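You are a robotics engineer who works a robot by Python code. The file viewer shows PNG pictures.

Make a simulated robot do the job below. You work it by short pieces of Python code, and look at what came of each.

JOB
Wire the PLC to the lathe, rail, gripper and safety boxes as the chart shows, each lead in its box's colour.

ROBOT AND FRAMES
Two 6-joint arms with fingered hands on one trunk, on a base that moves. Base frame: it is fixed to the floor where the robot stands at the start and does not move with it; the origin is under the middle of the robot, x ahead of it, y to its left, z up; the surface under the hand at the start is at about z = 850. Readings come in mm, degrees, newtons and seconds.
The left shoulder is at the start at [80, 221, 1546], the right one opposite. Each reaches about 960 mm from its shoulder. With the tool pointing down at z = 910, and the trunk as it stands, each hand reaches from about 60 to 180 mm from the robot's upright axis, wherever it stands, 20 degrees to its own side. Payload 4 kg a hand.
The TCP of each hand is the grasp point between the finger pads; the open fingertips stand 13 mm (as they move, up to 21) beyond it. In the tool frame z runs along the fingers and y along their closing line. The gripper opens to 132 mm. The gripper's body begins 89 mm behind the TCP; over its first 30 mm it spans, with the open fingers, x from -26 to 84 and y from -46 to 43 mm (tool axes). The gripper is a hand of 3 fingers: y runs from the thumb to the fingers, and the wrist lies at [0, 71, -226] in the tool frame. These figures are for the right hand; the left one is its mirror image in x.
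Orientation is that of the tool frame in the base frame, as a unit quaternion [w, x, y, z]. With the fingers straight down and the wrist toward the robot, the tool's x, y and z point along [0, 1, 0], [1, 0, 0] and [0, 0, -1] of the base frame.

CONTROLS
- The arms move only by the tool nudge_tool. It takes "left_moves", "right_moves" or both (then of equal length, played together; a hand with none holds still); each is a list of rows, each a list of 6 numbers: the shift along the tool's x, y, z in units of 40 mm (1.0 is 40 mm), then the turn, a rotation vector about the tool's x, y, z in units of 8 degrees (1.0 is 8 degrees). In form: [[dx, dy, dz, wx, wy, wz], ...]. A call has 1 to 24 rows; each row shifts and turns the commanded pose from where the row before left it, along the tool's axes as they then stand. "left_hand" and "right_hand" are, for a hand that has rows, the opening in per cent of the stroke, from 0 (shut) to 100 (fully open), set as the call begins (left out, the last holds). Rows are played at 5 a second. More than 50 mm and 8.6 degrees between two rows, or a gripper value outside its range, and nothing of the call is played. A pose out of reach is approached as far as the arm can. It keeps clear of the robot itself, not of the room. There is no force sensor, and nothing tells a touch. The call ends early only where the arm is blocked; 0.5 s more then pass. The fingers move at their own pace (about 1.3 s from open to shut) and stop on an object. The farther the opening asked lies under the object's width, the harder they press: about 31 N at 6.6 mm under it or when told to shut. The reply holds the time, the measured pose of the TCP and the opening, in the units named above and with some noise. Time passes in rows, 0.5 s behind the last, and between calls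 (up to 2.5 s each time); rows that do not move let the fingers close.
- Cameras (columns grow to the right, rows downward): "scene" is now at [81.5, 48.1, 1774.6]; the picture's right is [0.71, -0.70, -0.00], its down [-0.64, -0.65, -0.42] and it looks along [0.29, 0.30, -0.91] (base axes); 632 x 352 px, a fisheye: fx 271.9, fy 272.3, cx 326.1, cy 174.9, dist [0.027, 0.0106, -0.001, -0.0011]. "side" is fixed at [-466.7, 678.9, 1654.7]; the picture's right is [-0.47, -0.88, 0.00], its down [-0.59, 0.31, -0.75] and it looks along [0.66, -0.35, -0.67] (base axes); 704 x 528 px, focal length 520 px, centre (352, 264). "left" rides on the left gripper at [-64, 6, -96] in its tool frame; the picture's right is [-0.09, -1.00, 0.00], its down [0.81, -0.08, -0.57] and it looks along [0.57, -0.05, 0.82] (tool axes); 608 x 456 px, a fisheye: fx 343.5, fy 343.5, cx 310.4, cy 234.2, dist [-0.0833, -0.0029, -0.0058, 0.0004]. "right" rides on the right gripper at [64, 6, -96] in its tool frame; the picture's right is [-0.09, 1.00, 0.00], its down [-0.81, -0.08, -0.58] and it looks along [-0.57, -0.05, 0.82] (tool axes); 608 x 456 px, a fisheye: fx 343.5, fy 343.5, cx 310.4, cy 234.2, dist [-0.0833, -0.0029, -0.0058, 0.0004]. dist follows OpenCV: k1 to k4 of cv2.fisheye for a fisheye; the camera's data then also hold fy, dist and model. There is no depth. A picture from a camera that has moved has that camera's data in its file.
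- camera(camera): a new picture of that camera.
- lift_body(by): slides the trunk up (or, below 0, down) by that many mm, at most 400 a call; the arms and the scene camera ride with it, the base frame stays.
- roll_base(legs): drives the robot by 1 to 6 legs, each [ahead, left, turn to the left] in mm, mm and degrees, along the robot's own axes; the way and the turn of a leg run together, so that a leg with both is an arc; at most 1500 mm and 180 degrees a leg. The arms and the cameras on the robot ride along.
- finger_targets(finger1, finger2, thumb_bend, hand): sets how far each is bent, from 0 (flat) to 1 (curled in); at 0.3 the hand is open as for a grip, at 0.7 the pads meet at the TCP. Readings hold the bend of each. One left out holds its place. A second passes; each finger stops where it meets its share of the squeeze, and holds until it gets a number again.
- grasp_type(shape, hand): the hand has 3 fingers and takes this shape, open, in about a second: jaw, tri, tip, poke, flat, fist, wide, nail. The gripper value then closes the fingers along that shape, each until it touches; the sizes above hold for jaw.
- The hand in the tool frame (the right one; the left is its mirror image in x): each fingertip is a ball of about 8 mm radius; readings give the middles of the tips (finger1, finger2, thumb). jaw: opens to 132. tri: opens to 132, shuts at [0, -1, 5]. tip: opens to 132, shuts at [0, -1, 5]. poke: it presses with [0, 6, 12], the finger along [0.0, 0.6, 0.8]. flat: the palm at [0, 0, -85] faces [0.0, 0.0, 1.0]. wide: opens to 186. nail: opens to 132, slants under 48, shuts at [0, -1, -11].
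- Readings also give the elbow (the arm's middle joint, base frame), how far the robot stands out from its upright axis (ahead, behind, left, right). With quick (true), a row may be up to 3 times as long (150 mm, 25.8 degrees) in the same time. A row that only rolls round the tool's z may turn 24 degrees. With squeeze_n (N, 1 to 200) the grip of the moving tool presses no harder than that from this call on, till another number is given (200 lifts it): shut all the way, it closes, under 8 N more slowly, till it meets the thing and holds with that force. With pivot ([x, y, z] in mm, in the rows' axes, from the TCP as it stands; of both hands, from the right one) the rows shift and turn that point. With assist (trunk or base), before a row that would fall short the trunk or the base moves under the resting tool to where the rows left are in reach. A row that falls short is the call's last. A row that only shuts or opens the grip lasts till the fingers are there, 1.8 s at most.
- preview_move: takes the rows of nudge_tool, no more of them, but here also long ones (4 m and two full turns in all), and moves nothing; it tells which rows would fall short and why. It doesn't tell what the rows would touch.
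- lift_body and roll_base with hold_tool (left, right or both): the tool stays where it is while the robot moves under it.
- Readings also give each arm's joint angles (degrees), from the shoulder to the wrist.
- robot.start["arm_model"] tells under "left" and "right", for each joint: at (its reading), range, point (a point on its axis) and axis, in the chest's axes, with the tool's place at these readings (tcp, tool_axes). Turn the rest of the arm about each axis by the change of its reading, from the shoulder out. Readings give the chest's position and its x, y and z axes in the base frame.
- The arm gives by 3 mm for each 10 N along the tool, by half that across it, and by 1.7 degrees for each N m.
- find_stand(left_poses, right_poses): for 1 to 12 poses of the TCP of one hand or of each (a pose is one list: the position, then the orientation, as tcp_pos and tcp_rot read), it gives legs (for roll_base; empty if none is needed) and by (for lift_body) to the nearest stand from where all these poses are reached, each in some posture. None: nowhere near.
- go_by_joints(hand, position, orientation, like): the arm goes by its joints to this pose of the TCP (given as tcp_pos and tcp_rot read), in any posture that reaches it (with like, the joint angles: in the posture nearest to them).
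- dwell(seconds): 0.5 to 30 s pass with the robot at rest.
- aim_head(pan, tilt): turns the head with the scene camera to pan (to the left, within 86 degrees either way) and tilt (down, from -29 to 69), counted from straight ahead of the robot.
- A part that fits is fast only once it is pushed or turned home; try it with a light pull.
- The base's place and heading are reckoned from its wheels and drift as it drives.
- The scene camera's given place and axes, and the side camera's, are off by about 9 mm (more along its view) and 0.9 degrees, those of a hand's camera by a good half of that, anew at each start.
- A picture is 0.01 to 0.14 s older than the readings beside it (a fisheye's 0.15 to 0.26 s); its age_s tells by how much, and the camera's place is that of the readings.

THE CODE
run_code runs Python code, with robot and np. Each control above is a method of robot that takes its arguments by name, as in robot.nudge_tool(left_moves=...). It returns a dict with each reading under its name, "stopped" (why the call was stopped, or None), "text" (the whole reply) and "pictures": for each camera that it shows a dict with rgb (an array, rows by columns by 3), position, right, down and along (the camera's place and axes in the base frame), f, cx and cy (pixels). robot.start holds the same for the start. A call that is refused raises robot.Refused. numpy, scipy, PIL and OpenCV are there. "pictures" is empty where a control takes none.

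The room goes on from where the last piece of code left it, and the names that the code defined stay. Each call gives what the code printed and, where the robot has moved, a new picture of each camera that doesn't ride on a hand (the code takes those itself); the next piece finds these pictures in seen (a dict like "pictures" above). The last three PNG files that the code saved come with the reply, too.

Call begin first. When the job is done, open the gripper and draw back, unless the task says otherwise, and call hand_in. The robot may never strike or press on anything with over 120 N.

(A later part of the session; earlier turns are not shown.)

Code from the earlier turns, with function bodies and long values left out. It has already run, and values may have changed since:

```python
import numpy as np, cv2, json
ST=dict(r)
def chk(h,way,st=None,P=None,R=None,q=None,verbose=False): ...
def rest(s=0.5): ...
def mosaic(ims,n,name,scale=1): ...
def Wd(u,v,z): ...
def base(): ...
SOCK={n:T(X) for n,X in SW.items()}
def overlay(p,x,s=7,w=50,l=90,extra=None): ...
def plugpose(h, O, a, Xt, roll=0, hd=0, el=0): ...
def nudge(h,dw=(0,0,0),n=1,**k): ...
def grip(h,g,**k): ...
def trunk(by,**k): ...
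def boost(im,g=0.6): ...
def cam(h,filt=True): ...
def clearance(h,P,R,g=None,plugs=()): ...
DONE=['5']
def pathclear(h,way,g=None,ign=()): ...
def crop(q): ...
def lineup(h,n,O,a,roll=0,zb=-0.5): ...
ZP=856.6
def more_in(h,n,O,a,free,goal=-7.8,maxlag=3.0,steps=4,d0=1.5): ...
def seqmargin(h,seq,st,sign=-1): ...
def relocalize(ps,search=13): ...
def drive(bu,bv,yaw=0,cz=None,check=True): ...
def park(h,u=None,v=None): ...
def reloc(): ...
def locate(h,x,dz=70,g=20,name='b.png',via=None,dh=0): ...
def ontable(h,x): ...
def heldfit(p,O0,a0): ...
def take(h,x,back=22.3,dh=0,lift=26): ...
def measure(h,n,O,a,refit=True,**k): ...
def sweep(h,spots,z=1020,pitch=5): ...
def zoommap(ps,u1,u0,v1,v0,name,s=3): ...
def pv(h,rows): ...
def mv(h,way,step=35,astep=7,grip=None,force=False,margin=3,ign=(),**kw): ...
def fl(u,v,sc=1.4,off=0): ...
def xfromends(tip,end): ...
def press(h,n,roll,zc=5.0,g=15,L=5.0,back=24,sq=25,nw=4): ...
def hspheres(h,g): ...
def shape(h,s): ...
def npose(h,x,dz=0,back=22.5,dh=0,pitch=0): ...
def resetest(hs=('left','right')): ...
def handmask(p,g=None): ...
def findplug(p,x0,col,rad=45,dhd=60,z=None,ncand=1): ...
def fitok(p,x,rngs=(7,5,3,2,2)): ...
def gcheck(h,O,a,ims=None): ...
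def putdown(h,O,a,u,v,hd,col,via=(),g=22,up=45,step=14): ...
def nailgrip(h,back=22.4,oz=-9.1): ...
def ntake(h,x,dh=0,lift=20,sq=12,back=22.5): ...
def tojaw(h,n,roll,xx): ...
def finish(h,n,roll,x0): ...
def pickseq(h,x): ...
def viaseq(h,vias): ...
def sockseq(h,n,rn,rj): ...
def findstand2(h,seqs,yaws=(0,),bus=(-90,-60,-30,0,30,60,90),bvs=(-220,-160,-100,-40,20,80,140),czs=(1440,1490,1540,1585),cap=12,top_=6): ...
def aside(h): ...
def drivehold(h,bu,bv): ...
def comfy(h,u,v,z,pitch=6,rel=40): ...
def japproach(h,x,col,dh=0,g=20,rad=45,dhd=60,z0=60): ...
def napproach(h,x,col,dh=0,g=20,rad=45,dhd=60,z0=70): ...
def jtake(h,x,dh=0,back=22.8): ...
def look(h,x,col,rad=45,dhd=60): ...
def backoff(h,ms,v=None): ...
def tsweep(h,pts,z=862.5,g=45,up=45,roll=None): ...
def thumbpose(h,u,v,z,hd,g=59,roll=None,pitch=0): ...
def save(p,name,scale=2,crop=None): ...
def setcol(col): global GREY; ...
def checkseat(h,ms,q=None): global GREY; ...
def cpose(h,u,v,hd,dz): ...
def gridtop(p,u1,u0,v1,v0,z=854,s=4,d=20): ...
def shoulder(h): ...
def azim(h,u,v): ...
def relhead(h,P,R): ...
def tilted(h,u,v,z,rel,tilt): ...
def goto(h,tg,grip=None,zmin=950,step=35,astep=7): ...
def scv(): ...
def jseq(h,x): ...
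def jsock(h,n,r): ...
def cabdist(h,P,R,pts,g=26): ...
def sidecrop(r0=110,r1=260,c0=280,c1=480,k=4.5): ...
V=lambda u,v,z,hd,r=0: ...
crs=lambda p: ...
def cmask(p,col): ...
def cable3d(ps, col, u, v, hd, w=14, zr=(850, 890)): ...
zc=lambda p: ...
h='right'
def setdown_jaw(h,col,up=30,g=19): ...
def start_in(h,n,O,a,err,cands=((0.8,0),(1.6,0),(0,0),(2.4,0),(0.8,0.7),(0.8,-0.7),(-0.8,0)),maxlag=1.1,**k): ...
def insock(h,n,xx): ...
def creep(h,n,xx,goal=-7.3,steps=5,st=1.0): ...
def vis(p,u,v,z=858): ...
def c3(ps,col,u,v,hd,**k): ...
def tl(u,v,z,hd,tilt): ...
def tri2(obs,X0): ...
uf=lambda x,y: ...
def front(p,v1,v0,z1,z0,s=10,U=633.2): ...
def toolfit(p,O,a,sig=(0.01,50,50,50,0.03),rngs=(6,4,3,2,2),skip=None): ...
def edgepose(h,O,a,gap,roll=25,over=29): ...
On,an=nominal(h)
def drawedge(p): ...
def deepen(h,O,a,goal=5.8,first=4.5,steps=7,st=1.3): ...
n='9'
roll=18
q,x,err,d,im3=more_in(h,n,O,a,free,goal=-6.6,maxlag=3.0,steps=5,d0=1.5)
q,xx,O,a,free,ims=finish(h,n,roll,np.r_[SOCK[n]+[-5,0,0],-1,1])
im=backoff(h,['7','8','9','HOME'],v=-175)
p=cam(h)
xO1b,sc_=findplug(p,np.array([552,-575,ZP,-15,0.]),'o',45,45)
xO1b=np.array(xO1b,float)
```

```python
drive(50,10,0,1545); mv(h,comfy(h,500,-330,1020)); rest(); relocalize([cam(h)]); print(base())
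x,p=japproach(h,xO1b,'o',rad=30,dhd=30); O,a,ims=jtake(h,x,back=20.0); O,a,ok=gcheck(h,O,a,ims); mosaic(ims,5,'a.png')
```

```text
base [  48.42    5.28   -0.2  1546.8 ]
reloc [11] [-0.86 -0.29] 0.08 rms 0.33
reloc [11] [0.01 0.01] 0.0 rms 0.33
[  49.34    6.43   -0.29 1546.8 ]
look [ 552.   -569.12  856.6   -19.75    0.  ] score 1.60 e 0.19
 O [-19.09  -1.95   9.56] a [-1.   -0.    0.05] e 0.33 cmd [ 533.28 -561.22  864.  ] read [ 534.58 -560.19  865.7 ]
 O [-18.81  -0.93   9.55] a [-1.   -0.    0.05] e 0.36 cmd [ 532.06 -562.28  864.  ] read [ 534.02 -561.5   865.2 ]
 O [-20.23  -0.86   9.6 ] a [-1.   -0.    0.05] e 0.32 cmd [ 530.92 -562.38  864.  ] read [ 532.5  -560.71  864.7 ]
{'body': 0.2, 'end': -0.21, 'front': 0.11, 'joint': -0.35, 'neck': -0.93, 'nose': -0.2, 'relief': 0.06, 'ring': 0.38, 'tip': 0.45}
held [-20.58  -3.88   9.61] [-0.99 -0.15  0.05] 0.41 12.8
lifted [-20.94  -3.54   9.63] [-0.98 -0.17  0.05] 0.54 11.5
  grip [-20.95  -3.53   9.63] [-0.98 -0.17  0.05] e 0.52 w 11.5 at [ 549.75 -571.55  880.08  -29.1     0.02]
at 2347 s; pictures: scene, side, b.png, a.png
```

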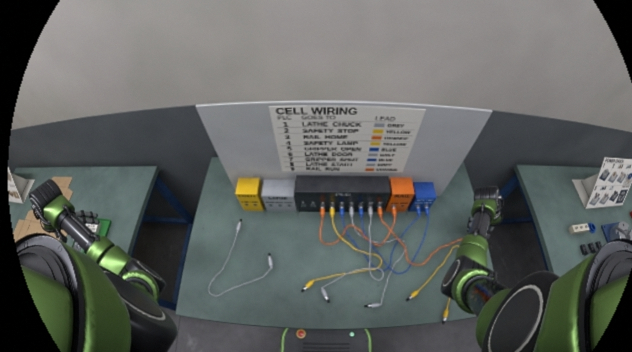

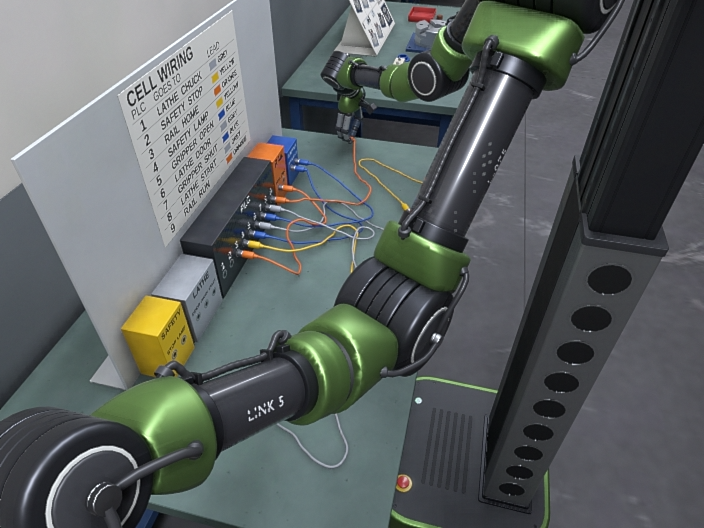

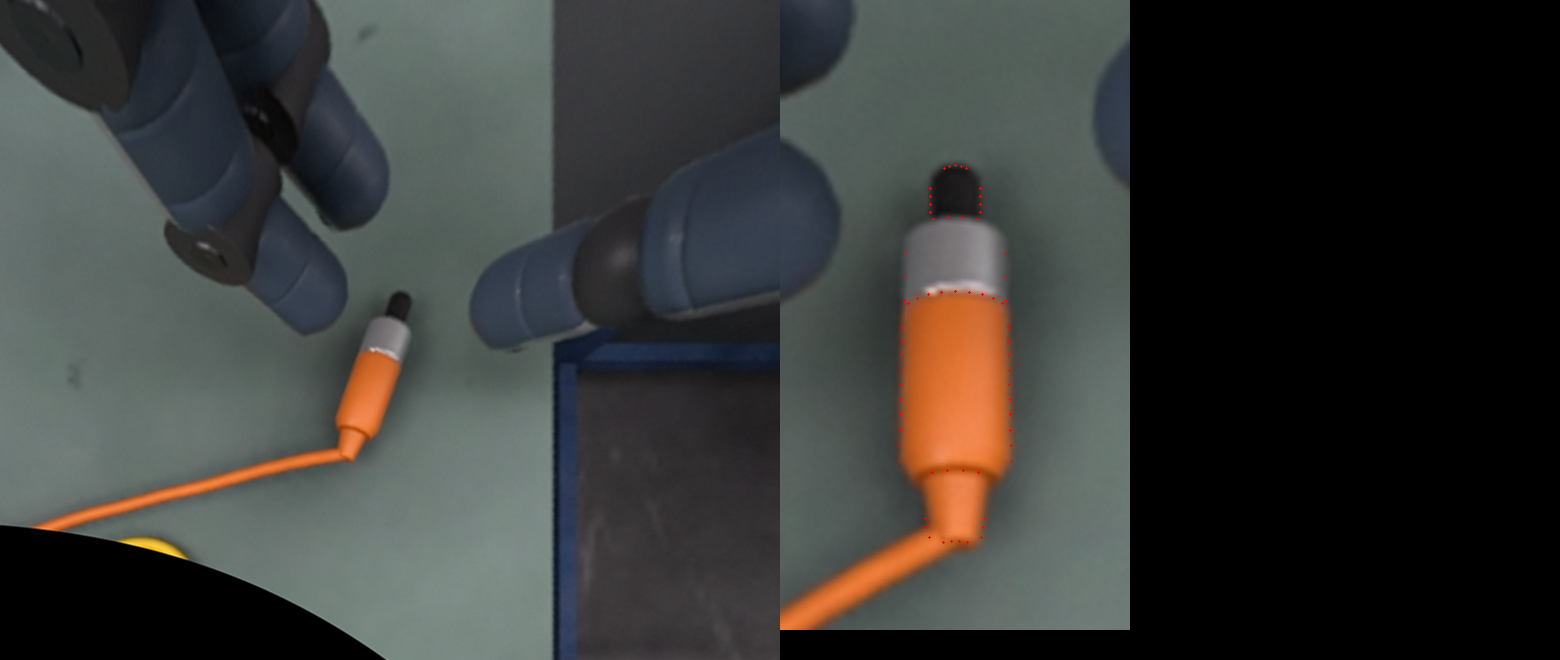

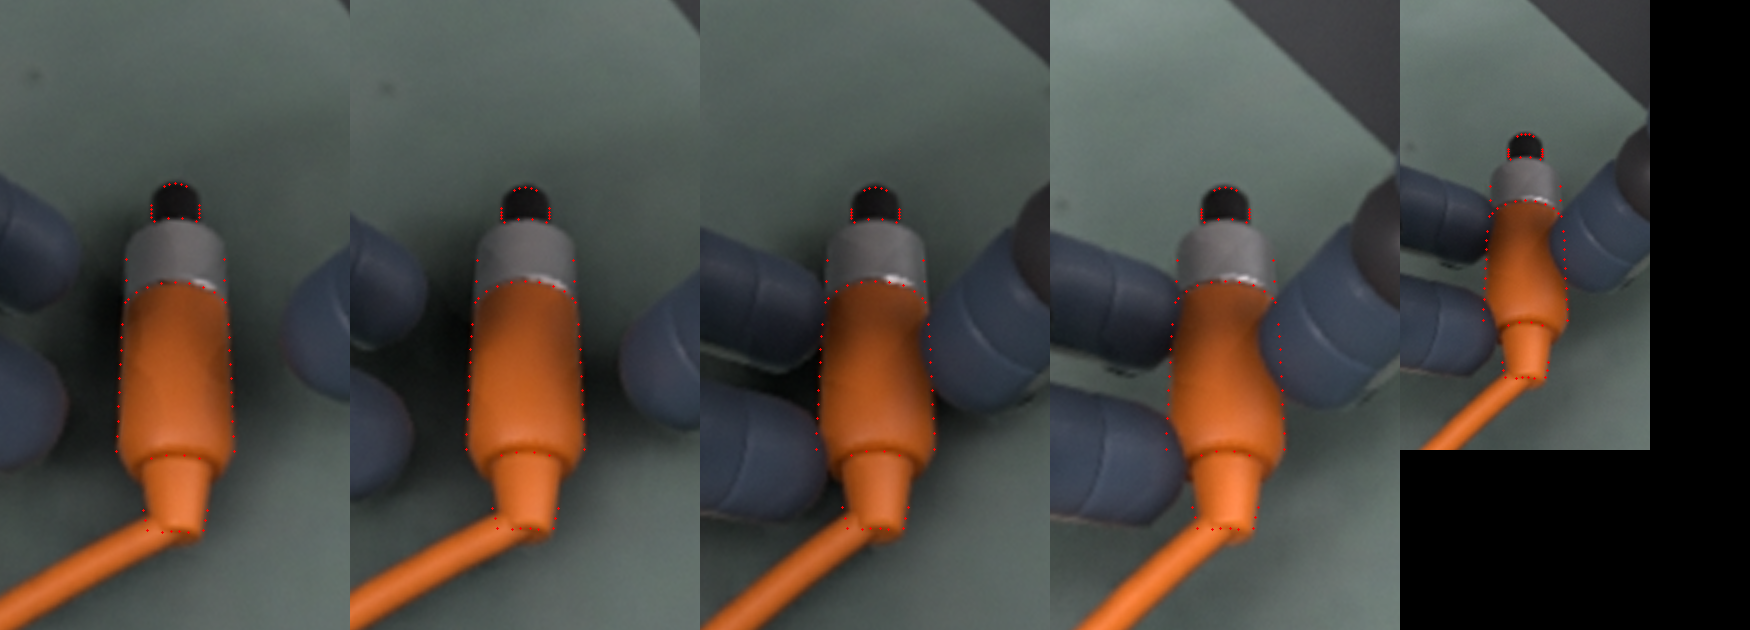

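```python
mv(h,[V(562,-535,915,-25,4),V(585,-460,955,-12,12)],step=10,astep=4); O,a,ok=gcheck(h,O,a)
if ok:
    w0=edgepose(h,O,a,14,over=28); mv(h,[(w0[0]+Wd(-35,-8,0),w0[1]),w0],step=10,astep=4); O,a,ok=gcheck(h,O,a)
    mv(h,edgepose(h,O,a,5,over=28),step=4); rest(); p1=cam(h); print(toolfit(p1,O,a,sig=(50,50,0.01,50,0.01)),clearance(h,*edgepose(h,O,a,-4,over=28),12)); save(drawedge(p1),'a.png',1)
```

```text
grip [-20.73  -3.62   9.59] [-0.98 -0.17  0.05] e 0.62 w 11.6 at [ 585.06 -459.64  955.41  -11.86    0.  ]
  grip [-20.61  -3.66   9.55] [-0.98 -0.17  0.05] e 0.58 w 11.6 at [ 661.6  -397.6   977.96    0.06    1.15]
(array([-20.6 ,  -3.66,   9.55]), array([-0.98, -0.17,  0.05]), array([ 661.18, -393.4 ,  969.11,    0.13,    1.06]), 0.5707373541998854) {'box': np.float64(2.1883281264730776), 'board': np.float64(20.098779626157125), 'table': np.float64(98.92410751398222), 'plug': np.float64(1000.0)}
at 2356 s; pictures: scene, side, a.png
```

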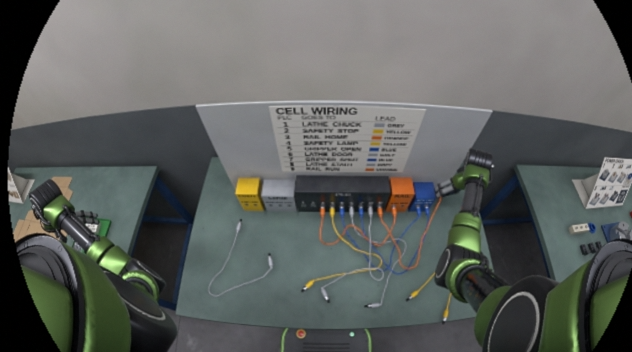

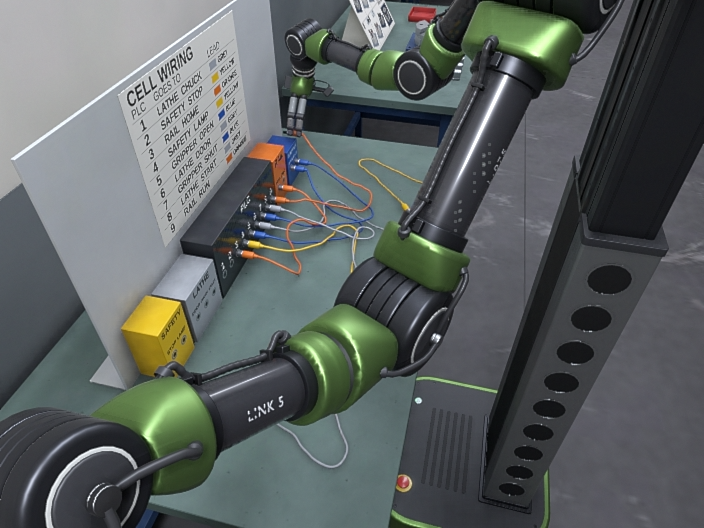

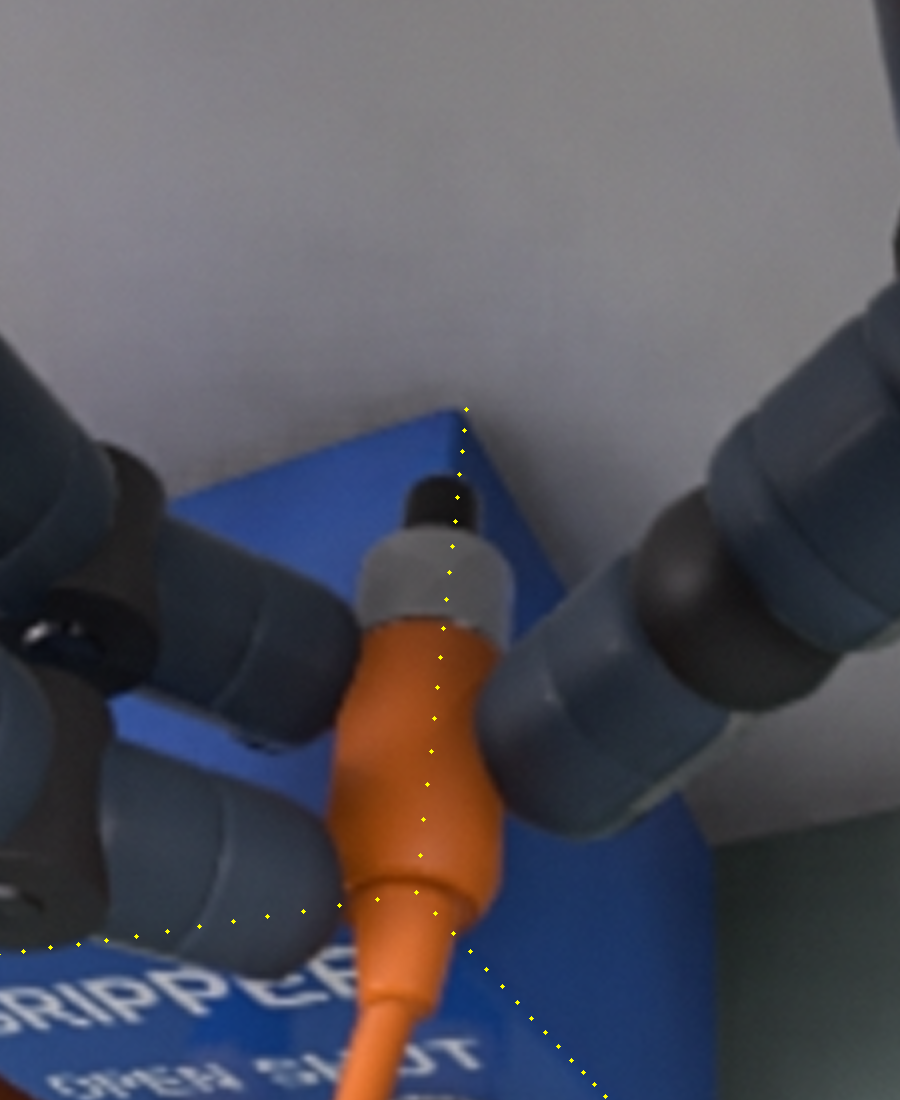

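```python
O2,a2,dn,tot,ims=deepen(h,O,a,goal=6.5,first=5.0,steps=8,st=1.2)
if O2[2]<7.6:
    nudge(h,-dn*2.5,n=2,contact=True); grip(h,0,squeeze_n=18); rest(); nudge(h,-dn*14,n=3,contact=True); rest(); resetest([h]); p2=cam(h)
    for sg in((0.05,50,50,50,0.02),(50,50,50,50,0.02)):
        r=toolfit(p2,O2,a2,sig=sg,skip=('neck','end')); print(r,ST[h+'_grip_width']); ims.append(overlay(p2,r[2],s=5))
mosaic(ims[-7:],7,'a.png')
```

```text
start [-20.59  -3.68   9.55] [-0.98 -0.17  0.05] 0.57
 5.0 O [-20.59  -4.6    9.03] a [-0.98 -0.17  0.05] e 0.49 lag -0.1 w 11.9
 6.2 O [-20.6   -4.33   9.07] a [-0.99 -0.16  0.05] e 0.49 lag -1.2 w 12.5
 7.4 O [-20.6   -4.27   8.76] a [-0.98 -0.17  0.05] e 0.53 lag -2.2 w 11.7
 8.6 O [-20.6   -4.15   8.15] a [-0.98 -0.17  0.05] e 0.49 lag -3.4 w 11.9
 9.8 O [-20.61  -4.09   7.95] a [-0.98 -0.17  0.05] e 0.45 lag -4.3 w 12.3
 11.0 O [-20.61  -4.99   5.39] a [-0.98 -0.19  0.05] e 0.49 lag -2.9 w 12.6
(array([-20.62,  -3.97,   5.33]), array([-0.98, -0.18,  0.05]), array([ 660.21, -398.22,  978.26,   -0.78,    0.79]), 1.0625603681208726) 11.1
(array([-23.74,  -4.23,   8.61]), array([-0.98, -0.18,  0.03]), array([ 663.55, -396.64,  975.62,   -1.  ,    1.85]), 0.9008269113199449) 11.1
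at 2367 s; pictures: scene, side, a.png
```

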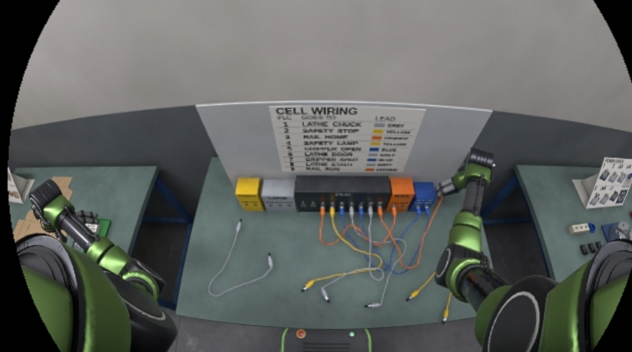

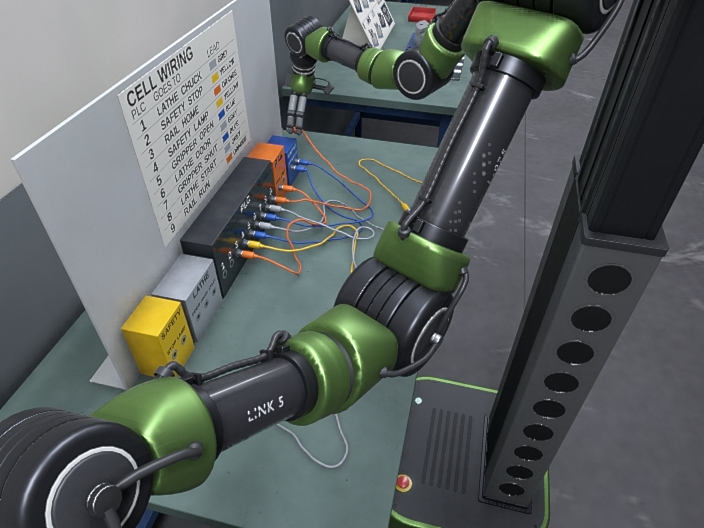

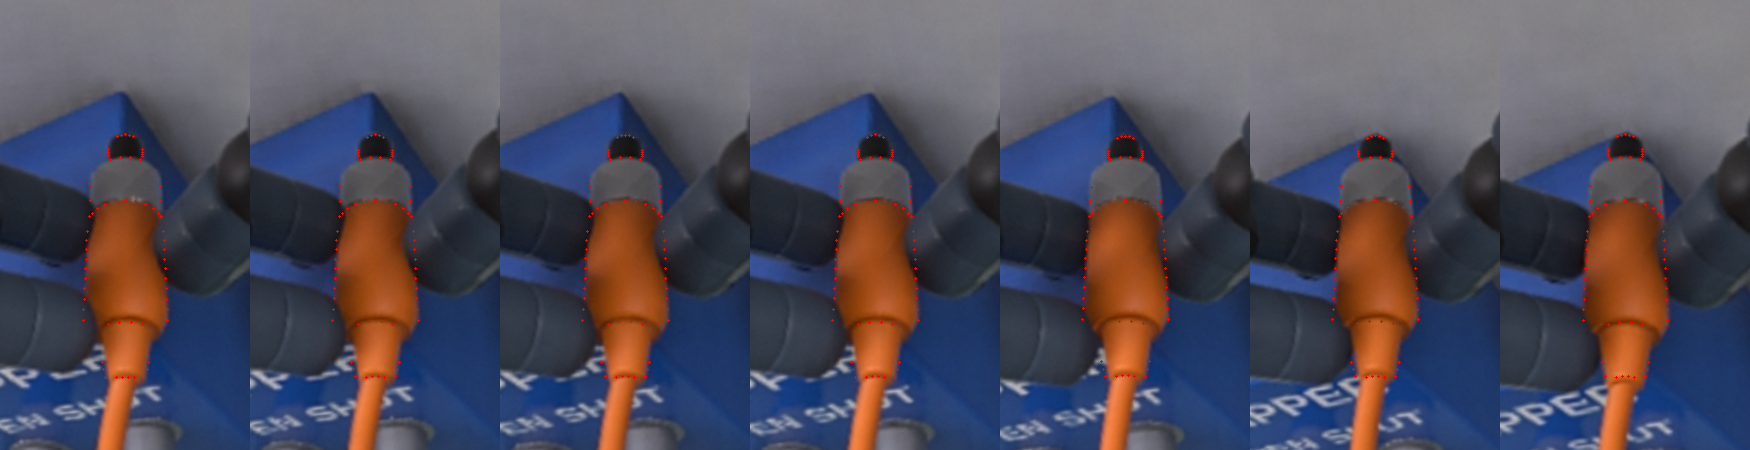

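```python
O,a,_,e=toolfit(p2,np.array([-22.5,-4.1,7.3]),np.array([-0.98,-0.18,0.04]),sig=(50,50,0.01,50,0.015)); print(O,a,e)
n='RUN'; roll=20
print([{k:round(float(v),1) for k,v in clearance(h,*plugpose(h,O,a,SOCK[n]-[6,0,0],roll),12,[m]).items()} for m in('HOME','OPEN')])
mv(h,[V(600,-392,985,0,22),V(575,-310,960,0,20),plugpose(h,O,a,SOCK[n]+[-60,-1,16],roll)],step=10,astep=4); ims=[]; O,a,ok=gcheck(h,O,a,ims)
rest(); relocalize([cam(h)])
q,x,err,O,a,ims=lineup(h,n,O,a,roll,zb=0.1); q,x,err,O,a,im2,free=start_in(h,n,O,a,err,cands=((0.1,0),(0.9,0),(-0.7,0),(1.7,0),(-1.5,0),(0.1,0.7),(0.1,-0.7)),maxlag=1.6); mosaic(ims[-1:]+im2[-2:],3,'a.png')
```

```text
[-22.52  -4.11   7.3 ] [-0.98 -0.18  0.04] 0.309887654903367
[{'box': 11.2, 'board': 50.3, 'table': 38.1, 'plug': 5.8}, {'box': 11.2, 'board': 50.3, 'table': 38.1, 'plug': 6.5}]
  grip [-22.45  -4.13   7.29] [-0.98 -0.17  0.04] e 0.55 w 11.1 at [ 572.1  -269.55  916.2     0.71   -0.16]
reloc [6] [0.18 1.48] -0.05 rms 0.42
reloc [6] [-0.  0.] 0.0 rms 0.42
RUN err [-42.44  -0.15   0.32   0.24   0.15] O [-22.45  -4.15   7.28] a [-0.17  0.04] e 0.50 ['RUN', 't5', 't6', 'tHOME', 'tRUN'] (array([-1.33,  0.35,  0.47]), 0.07, array([0.26, 0.37, 0.32])) w 11.1
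RUN err [-24.91   0.13  -0.41  -0.49   0.12] O [-22.56  -4.1    7.31] a [-0.17  0.04] e 0.47 ['RUN', 't5', 't6', 't7', 'tHOME', 'tRUN'] (array([ 0.07,  0.93, -0.43]), 0.07, array([0.19, 0.32, 0.28])) w 11.1
RUN err [-17.17  -0.29   0.49  -0.48   0.14] O [-22.45  -4.24   7.25] a [-0.17  0.04] e 0.44 ['t5', 't6', 't7', 'tRUN', 'tSHUT'] (array([-0.28,  0.68,  0.4 ]), 0.08, array([0.16, 0.14, 0.17])) w 11.1
  try 0.1 0
RUN err [-17.28  -0.29   0.29  -0.4    0.14] O [-22.45  -4.22   7.25] a [-0.17  0.04] e 0.45 ['t5', 't6', 't7', 'tRUN', 'tSHUT'] (array([-0.78,  0.53,  0.45]), 0.08, array([0.16, 0.14, 0.17])) w 11.1
RUN err [-14.11  -0.26  -0.41  -0.72   0.17] O [-22.43  -4.22   7.25] a [-0.18  0.04] e 0.41 ['t5', 't6', 't7', 'tRUN', 'tSHUT'] (array([-1.01,  0.23, -0.33]), 0.08, array([0.15, 0.14, 0.17])) w 11.1
    lag [ 0.31  0.03 -0.7   0.    0.03]
RUN err [-12.17  -0.33  -0.49  -0.72   0.23] O [-22.47  -4.21   7.26] a [-0.18  0.04] e 0.45 ['RUN', 't5', 't6', 't7', 'tRUN', 'tSHUT', 'tGRIPPERb'] (array([-0.27,  0.53, -0.06]), 0.34, array([0.14, 0.12, 0.16])) w 11.1
    lag [ 1.   -0.06 -0.78 -0.01  0.09]
RUN err [-11.15  -0.39  -0.01  -0.66   0.14] O [-22.56  -4.14   7.29] a [-0.18  0.04] e 0.68 ['t5', 't6', 't7', 'tRUN', 'tSHUT', 'tGRIPPERb'] (array([-0.83, -0.08, -0.07]), 0.09, array([0.16, 0.11, 0.14])) w 11.1
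    lag [ 0.75 -0.21 -0.3  -0.    0.01]
at 2382 s; pictures: scene, side, a.png
```

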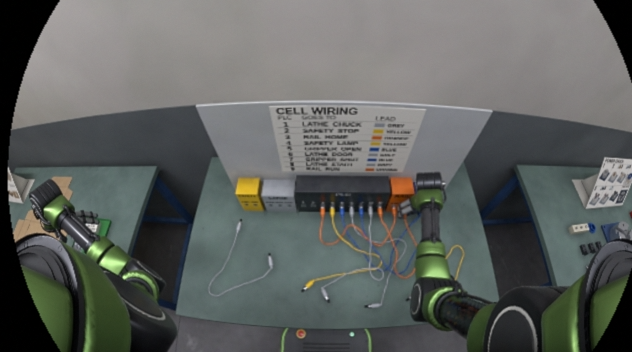

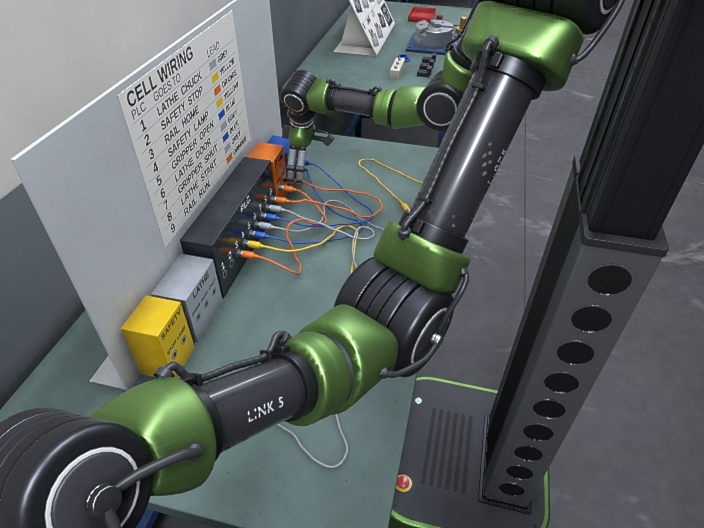

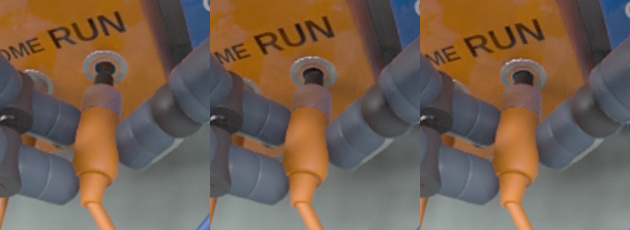

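```python
free=free+np.array([0.7,0,-0.4,0,0])
q,x,err,d,im3=more_in(h,n,O,a,free,goal=-6.3,maxlag=3.0,steps=5,d0=1.5)
if err[0]>-7.6:
    nudge(h,(min(0,d[0]+0.3),d[1]*0.7,d[2]*0.7),contact=True)
    q,xx,O,a,free,ims=finish(h,n,roll,np.r_[SOCK[n]+[err[0]-0.5,0,0],0,0]); mosaic(ims,5,'a.png'); print(DONE)
else: mosaic(im3,5,'a.png')
```

```text
RUN err [-10.26  -0.06  -0.18  -0.17   0.13] O [-22.76  -3.93   7.39] a [-0.17  0.04] e 0.51 ['RUN', 't5', 't6', 't7', 'tRUN', 'tSHUT', 'tGRIPPERb'] (array([-0.64,  0.27,  0.07]), 0.12, array([0.12, 0.1 , 0.13])) w 11.0
    lag [-0.72 -0.12 -0.07 -0.01 -0.01]
RUN err [-8.77  0.06  0.04  0.2   0.12] O [-22.8   -3.61   7.51] a [-0.16  0.04] e 0.55 ['t5', 't6', 't7', 'tRUN', 'tSHUT', 'tGRIPPERb'] (array([-0.94,  0.3 , -0.02]), 0.09, array([0.15, 0.11, 0.14])) w 11.2
    lag [-0.72 -0.36  0.15  0.02 -0.02]
RUN err [-8.15 -0.01 -0.11 -0.79  0.06] O [-22.56  -4.05   7.33] a [-0.18  0.04] e 0.65 ['t5', 't6', 't7', 'tRUN', 'tSHUT', 'tGRIPPERb'] (array([-1.04,  0.04,  0.22]), 0.08, array([0.14, 0.1 , 0.13])) w 11.6
    lag [-1.42  0.07  0.   -0.02 -0.08]
RUN err [-6.26  0.21 -0.32 -0.05  0.08] O [-22.7   -3.66   7.48] a [-0.17  0.04] e 0.52 ['t5', 't6', 't7', 'tRUN', 'tSHUT', 'tGRIPPERb'] (array([-1.13,  0.19, -0.24]), 0.08, array([0.14, 0.1 , 0.12])) w 11.6
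    lag [-1.12 -0.14 -0.21  0.02 -0.05]
free plug [-6.43 -0.12 -0.21  0.78  1.12] 0.28
before closing [-6.32 -0.16 -0.17  0.83  0.97] 0.3 (array([-22.89,  -0.3 ,   7.12]), array([-1.  , -0.03,  0.08]))
closed [-6.32  0.06  0.34 -0.22 -3.27] 0.21 [-23.31  -0.07   6.77] [-0.99 -0.07  0.14] 9.3
  plug [-4.25  0.3  -0.1   0.33 -0.87] e 0.28 slip 0.45 lag [-2.73  0.33 -0.02] w 10.1 4
  plug [-2.35  0.6  -0.6  -0.02 -0.88] e 0.20 slip 0.58 lag [-4.47  1.02 -0.5 ] w 10.1 3
  plug [ 0.12  0.48 -0.61  0.98 -1.06] e 0.19 slip 0.78 lag [-4.01  0.62 -0.44] w 9.7 4
  plug [ 1.41  0.43 -0.67  0.96 -1.03] e 0.23 slip 0.91 lag [-4.17  1.5  -0.51] w 9.1 4
  plug [ 1.84  0.58 -1.16  1.22 -1.12] e 0.23 slip 0.77 lag [-4.71  1.44 -0.97] w 8.3 4
  plug [ 1.76  0.57 -0.75  0.76 -0.78] e 0.23 slip 1.51 lag [ 0.34  1.12 -0.02] w 8.4 4
  plug [ 2.98  0.84 -2.13  0.2  -1.04] e 0.38 slip 1.89 lag [-3.95  1.21 -1.29] w 9.0 4
SEATED RUN [ 0.49  0.02  0.02 -0.03 -0.02] 0.28
['5', 'OPEN', '6', '7', 'SHUT', '4', '3', 'HOME', '8', '9', 'RUN']
at 2418 s; pictures: scene, side, a.png
```

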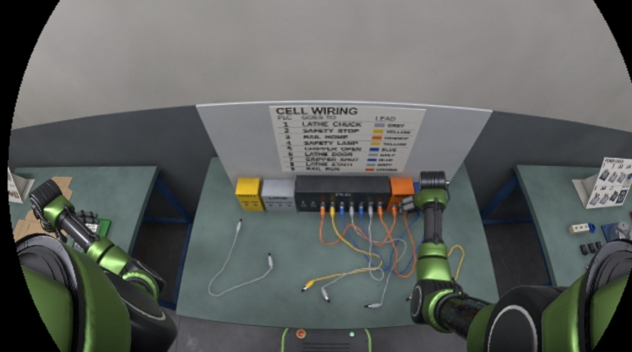

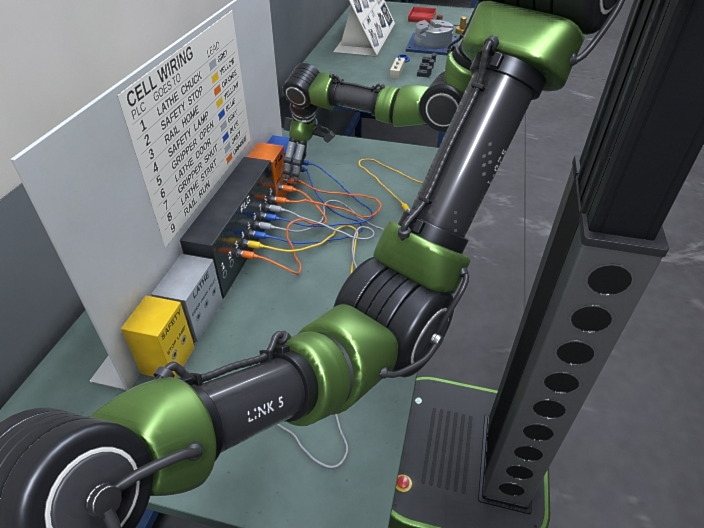

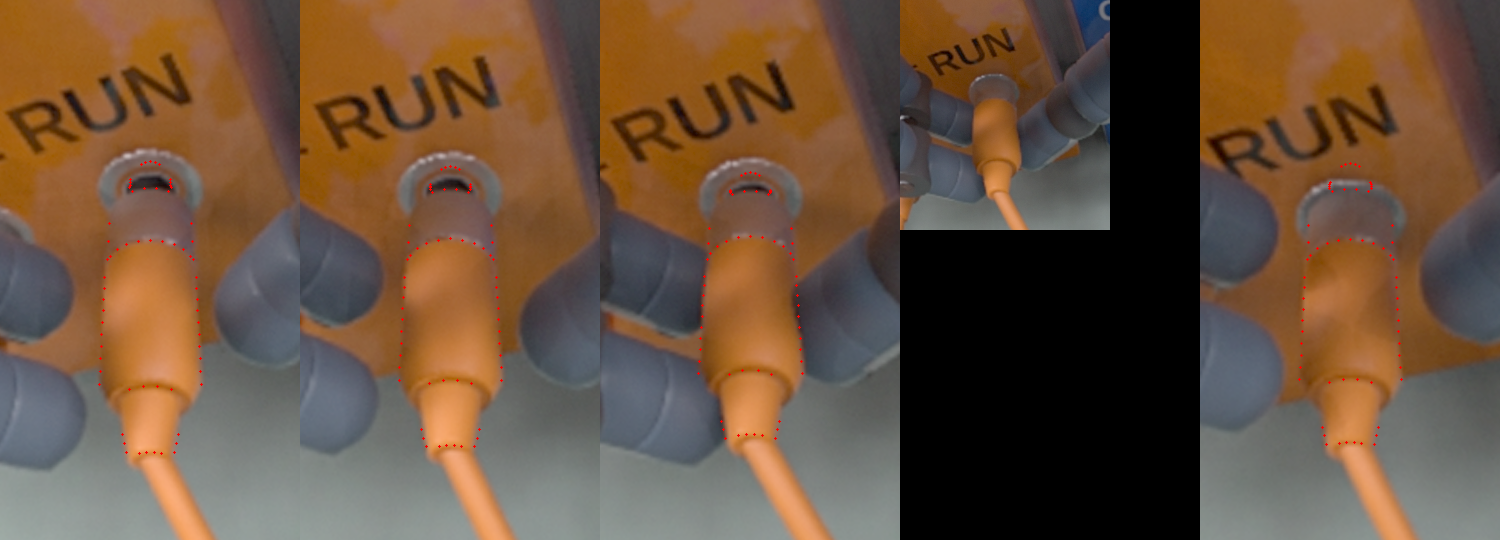

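```python
im=backoff(h,['HOME','RUN','OPEN','SHUT'],v=-300); save(im,'a.png',1)
trunk(ST['trunk travel left (down, up)'][1]-1)
ps=sweep(h,[(330,-330)]); p=ps[0]; setcol('y')
xY2a=np.array(findplug(p,np.array([295,-268,ZP,124,0.]),'y',40,40)[0],float); xY2b=np.array([215,-400,ZP,170,0.]); print(xY2a)
aside(h)
hh='left'; vy=[(250,-400,950,168),(330,-380,1060,150)]
out=findstand2(hh,[(hh,pickseq(hh,xY2b)+viaseq(hh,vy)),(hh,sockseq(hh,'2',-25,-19))],bus=(10,40,70),bvs=(-220,-180,-140,-100,-60),czs=(1540,1585),cap=15)
```

```text
seat {'HOME': (-0.42, 0.32), 'RUN': (0.32, 0.32), 'OPEN': (-0.49, 0.35), 'SHUT': (-0.5, 0.28)}
[ 296.  -268.   856.6  124.     0. ]
([26.6, 20.5], (40, -60, 0, 1540))
([22.1, 18.7], (70, -60, 0, 1540))
([23.1, 22.6], (10, -60, 0, 1540))
([24.3, 29.1], (40, -100, 0, 1585))
([26.1, 27.5], (70, -100, 0, 1585))
([20.0, 24.7], (10, -100, 0, 1585))
at 2430 s; pictures: scene, side, a.png
```

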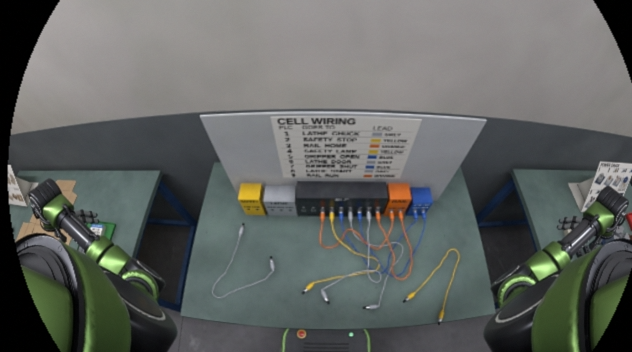

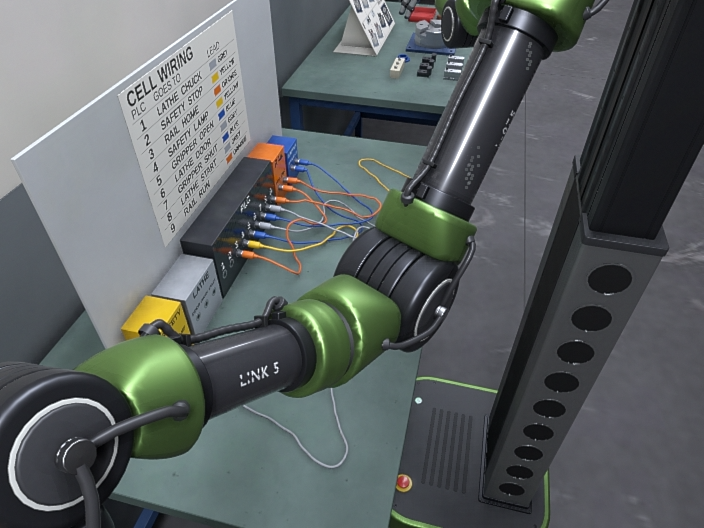

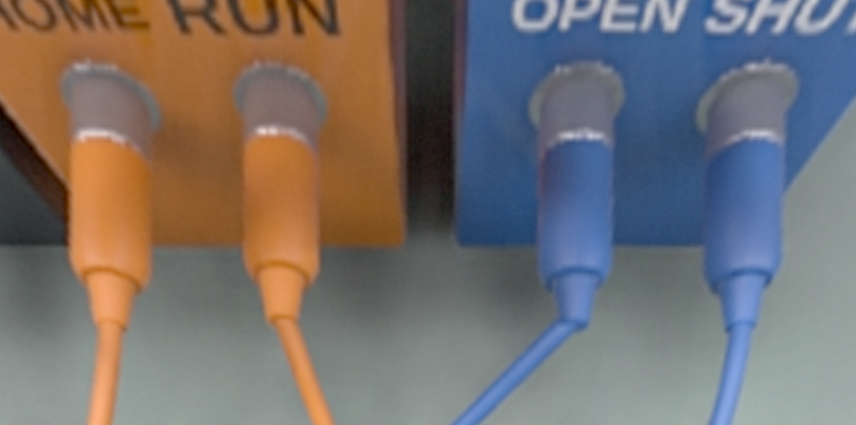

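```python
drive(45,-110,0,1585); h='left'
mv(h,[comfy(h,420,420,1090),comfy(h,480,120,1020)],step=45); rest(); relocalize([cam(h)]); print(base())
x,p=napproach(h,xY2b,'y',rad=35,dhd=30)
```

```text
base [  42.97 -118.25   -0.14 1584.6 ]
reloc [15] [ 0.55 -2.22] 0.03 rms 0.2
reloc [17] [-0.01  0.01] 0.0 rms 0.2
[  42.39 -115.67   -0.17 1585.3 ]
look [ 207.82 -388.16  856.6   157.6     0.  ] score 1.59 e 0.24
at 2449 s; pictures: scene, side, b.png
```

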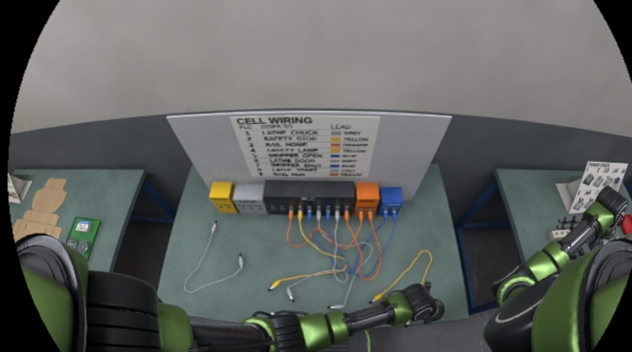

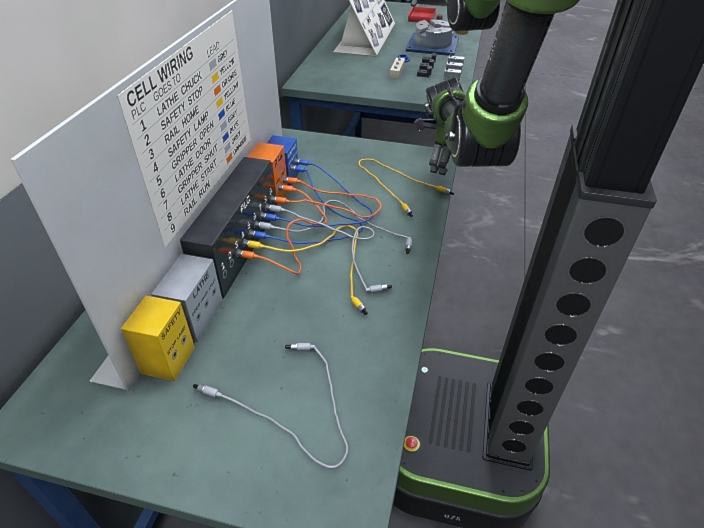

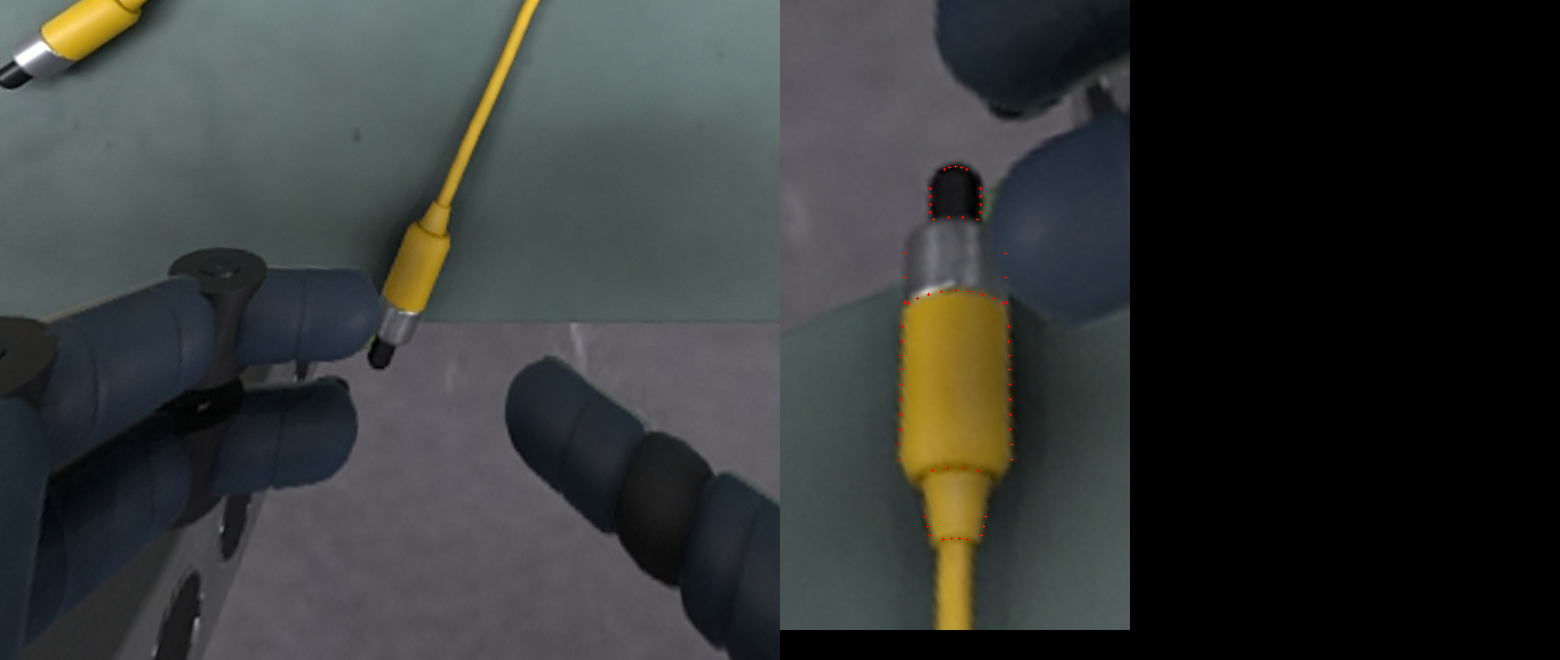

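```python
O,a,ims=ntake(h,x,back=22); O,a,ok=gcheck(h,O,a,ims); mosaic(ims,5,'a.png')
n='2'; roll=-25
arc=[(265,-405,950,228,0),(350,-390,1050,205,15),(410,-270,1080,165,30),(450,-140,1050,115,40),(490,-30,1000,65,30)]
w=[tilted(h,*v) for v in arc]+[V(560,55,945,10,-20),plugpose(h,O,a,SOCK[n]+[-62,2,14],roll)]
print(chk(h,w),[round(float(seqmargin(h,[s_],ST)[0]),1) for s_ in w],pathclear(h,w,12,()))
```

```text
O [22.9  -0.03 -9.09] a [1. 0. 0.] e 0.33 z 848.8
 O [22.73 -0.15 -9.11] a [ 1. -0. -0.] e 0.33 z 848.9
held [22.63 -1.59 -9.11] [1.   0.01 0.  ] 0.36 13.1
lifted [22.44 -1.48 -9.11] [ 1.    0.01 -0.  ] 0.52 12.1
  grip [22.44 -1.49 -9.11] [ 1.    0.01 -0.  ] e 0.51 w 12.1 at [ 206.06 -387.69  873.92  157.1     0.07]
(5.3, 4.4, array([ -2.  ,   8.4 ,   0.  ,  74.44, -15.13, -83.77, -86.09])) [38.1, 39.0, 18.5, 11.5, 7.5, 20.1, 31.2] {'box': 40.5, 'board': 83.7, 'table': 25.3, 'plug': 29.3}
at 2460 s; pictures: scene, side, a.png
```

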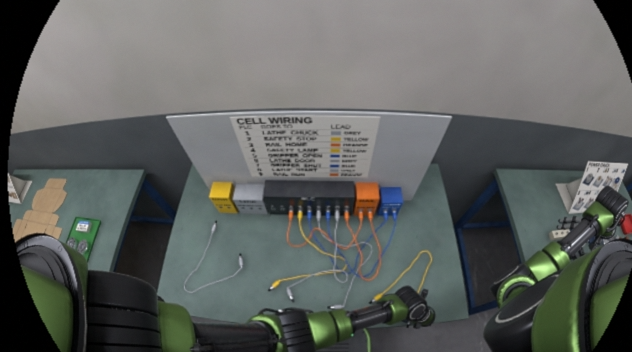

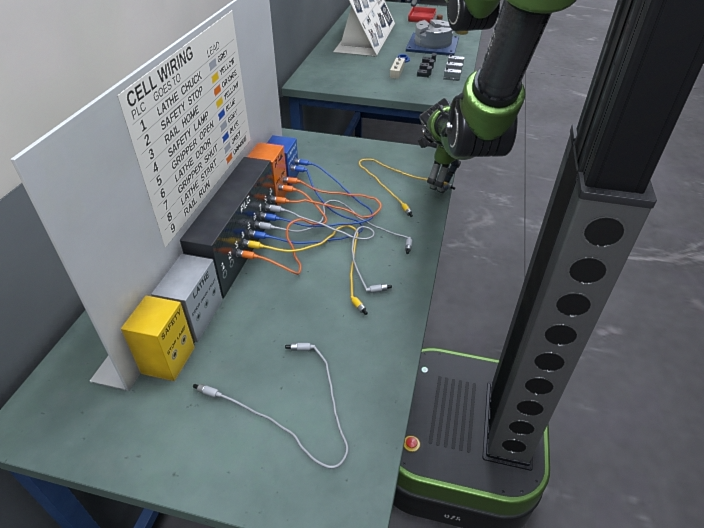

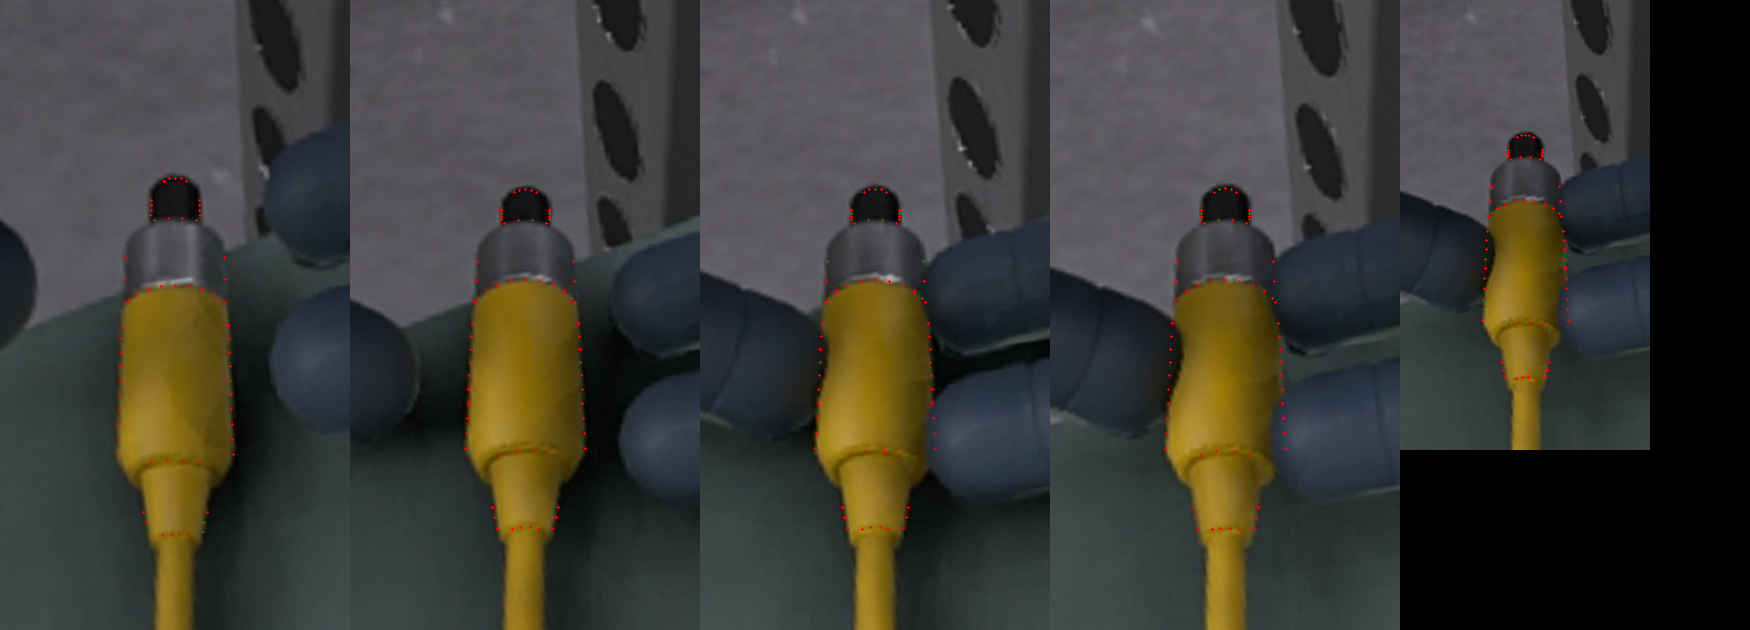

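```python
mv(h,w[:3],step=13,astep=4); O,a,ok=gcheck(h,O,a); s1=sidecrop(100,300,250,470,3.5)
if ST[h+'_grip_width']>9: mv(h,w[3:4],step=13,astep=4); O,a,ok=gcheck(h,O,a)
mosaic([s1,sidecrop(100,300,250,470,3.5)],2,'a.png')
```

```text
grip [22.18 -1.41 -8.96] [ 1. -0. -0.] e 0.75 w 11.1 at [ 398.86 -249.61 1077.61  110.98  -28.6 ]
  grip [22.27 -1.39 -8.98] [ 1. -0. -0.] e 0.67 w 11.1 at [ 450.68 -115.79 1050.62   73.85  -15.66]
at 2472 s; pictures: scene, side, a.png
```

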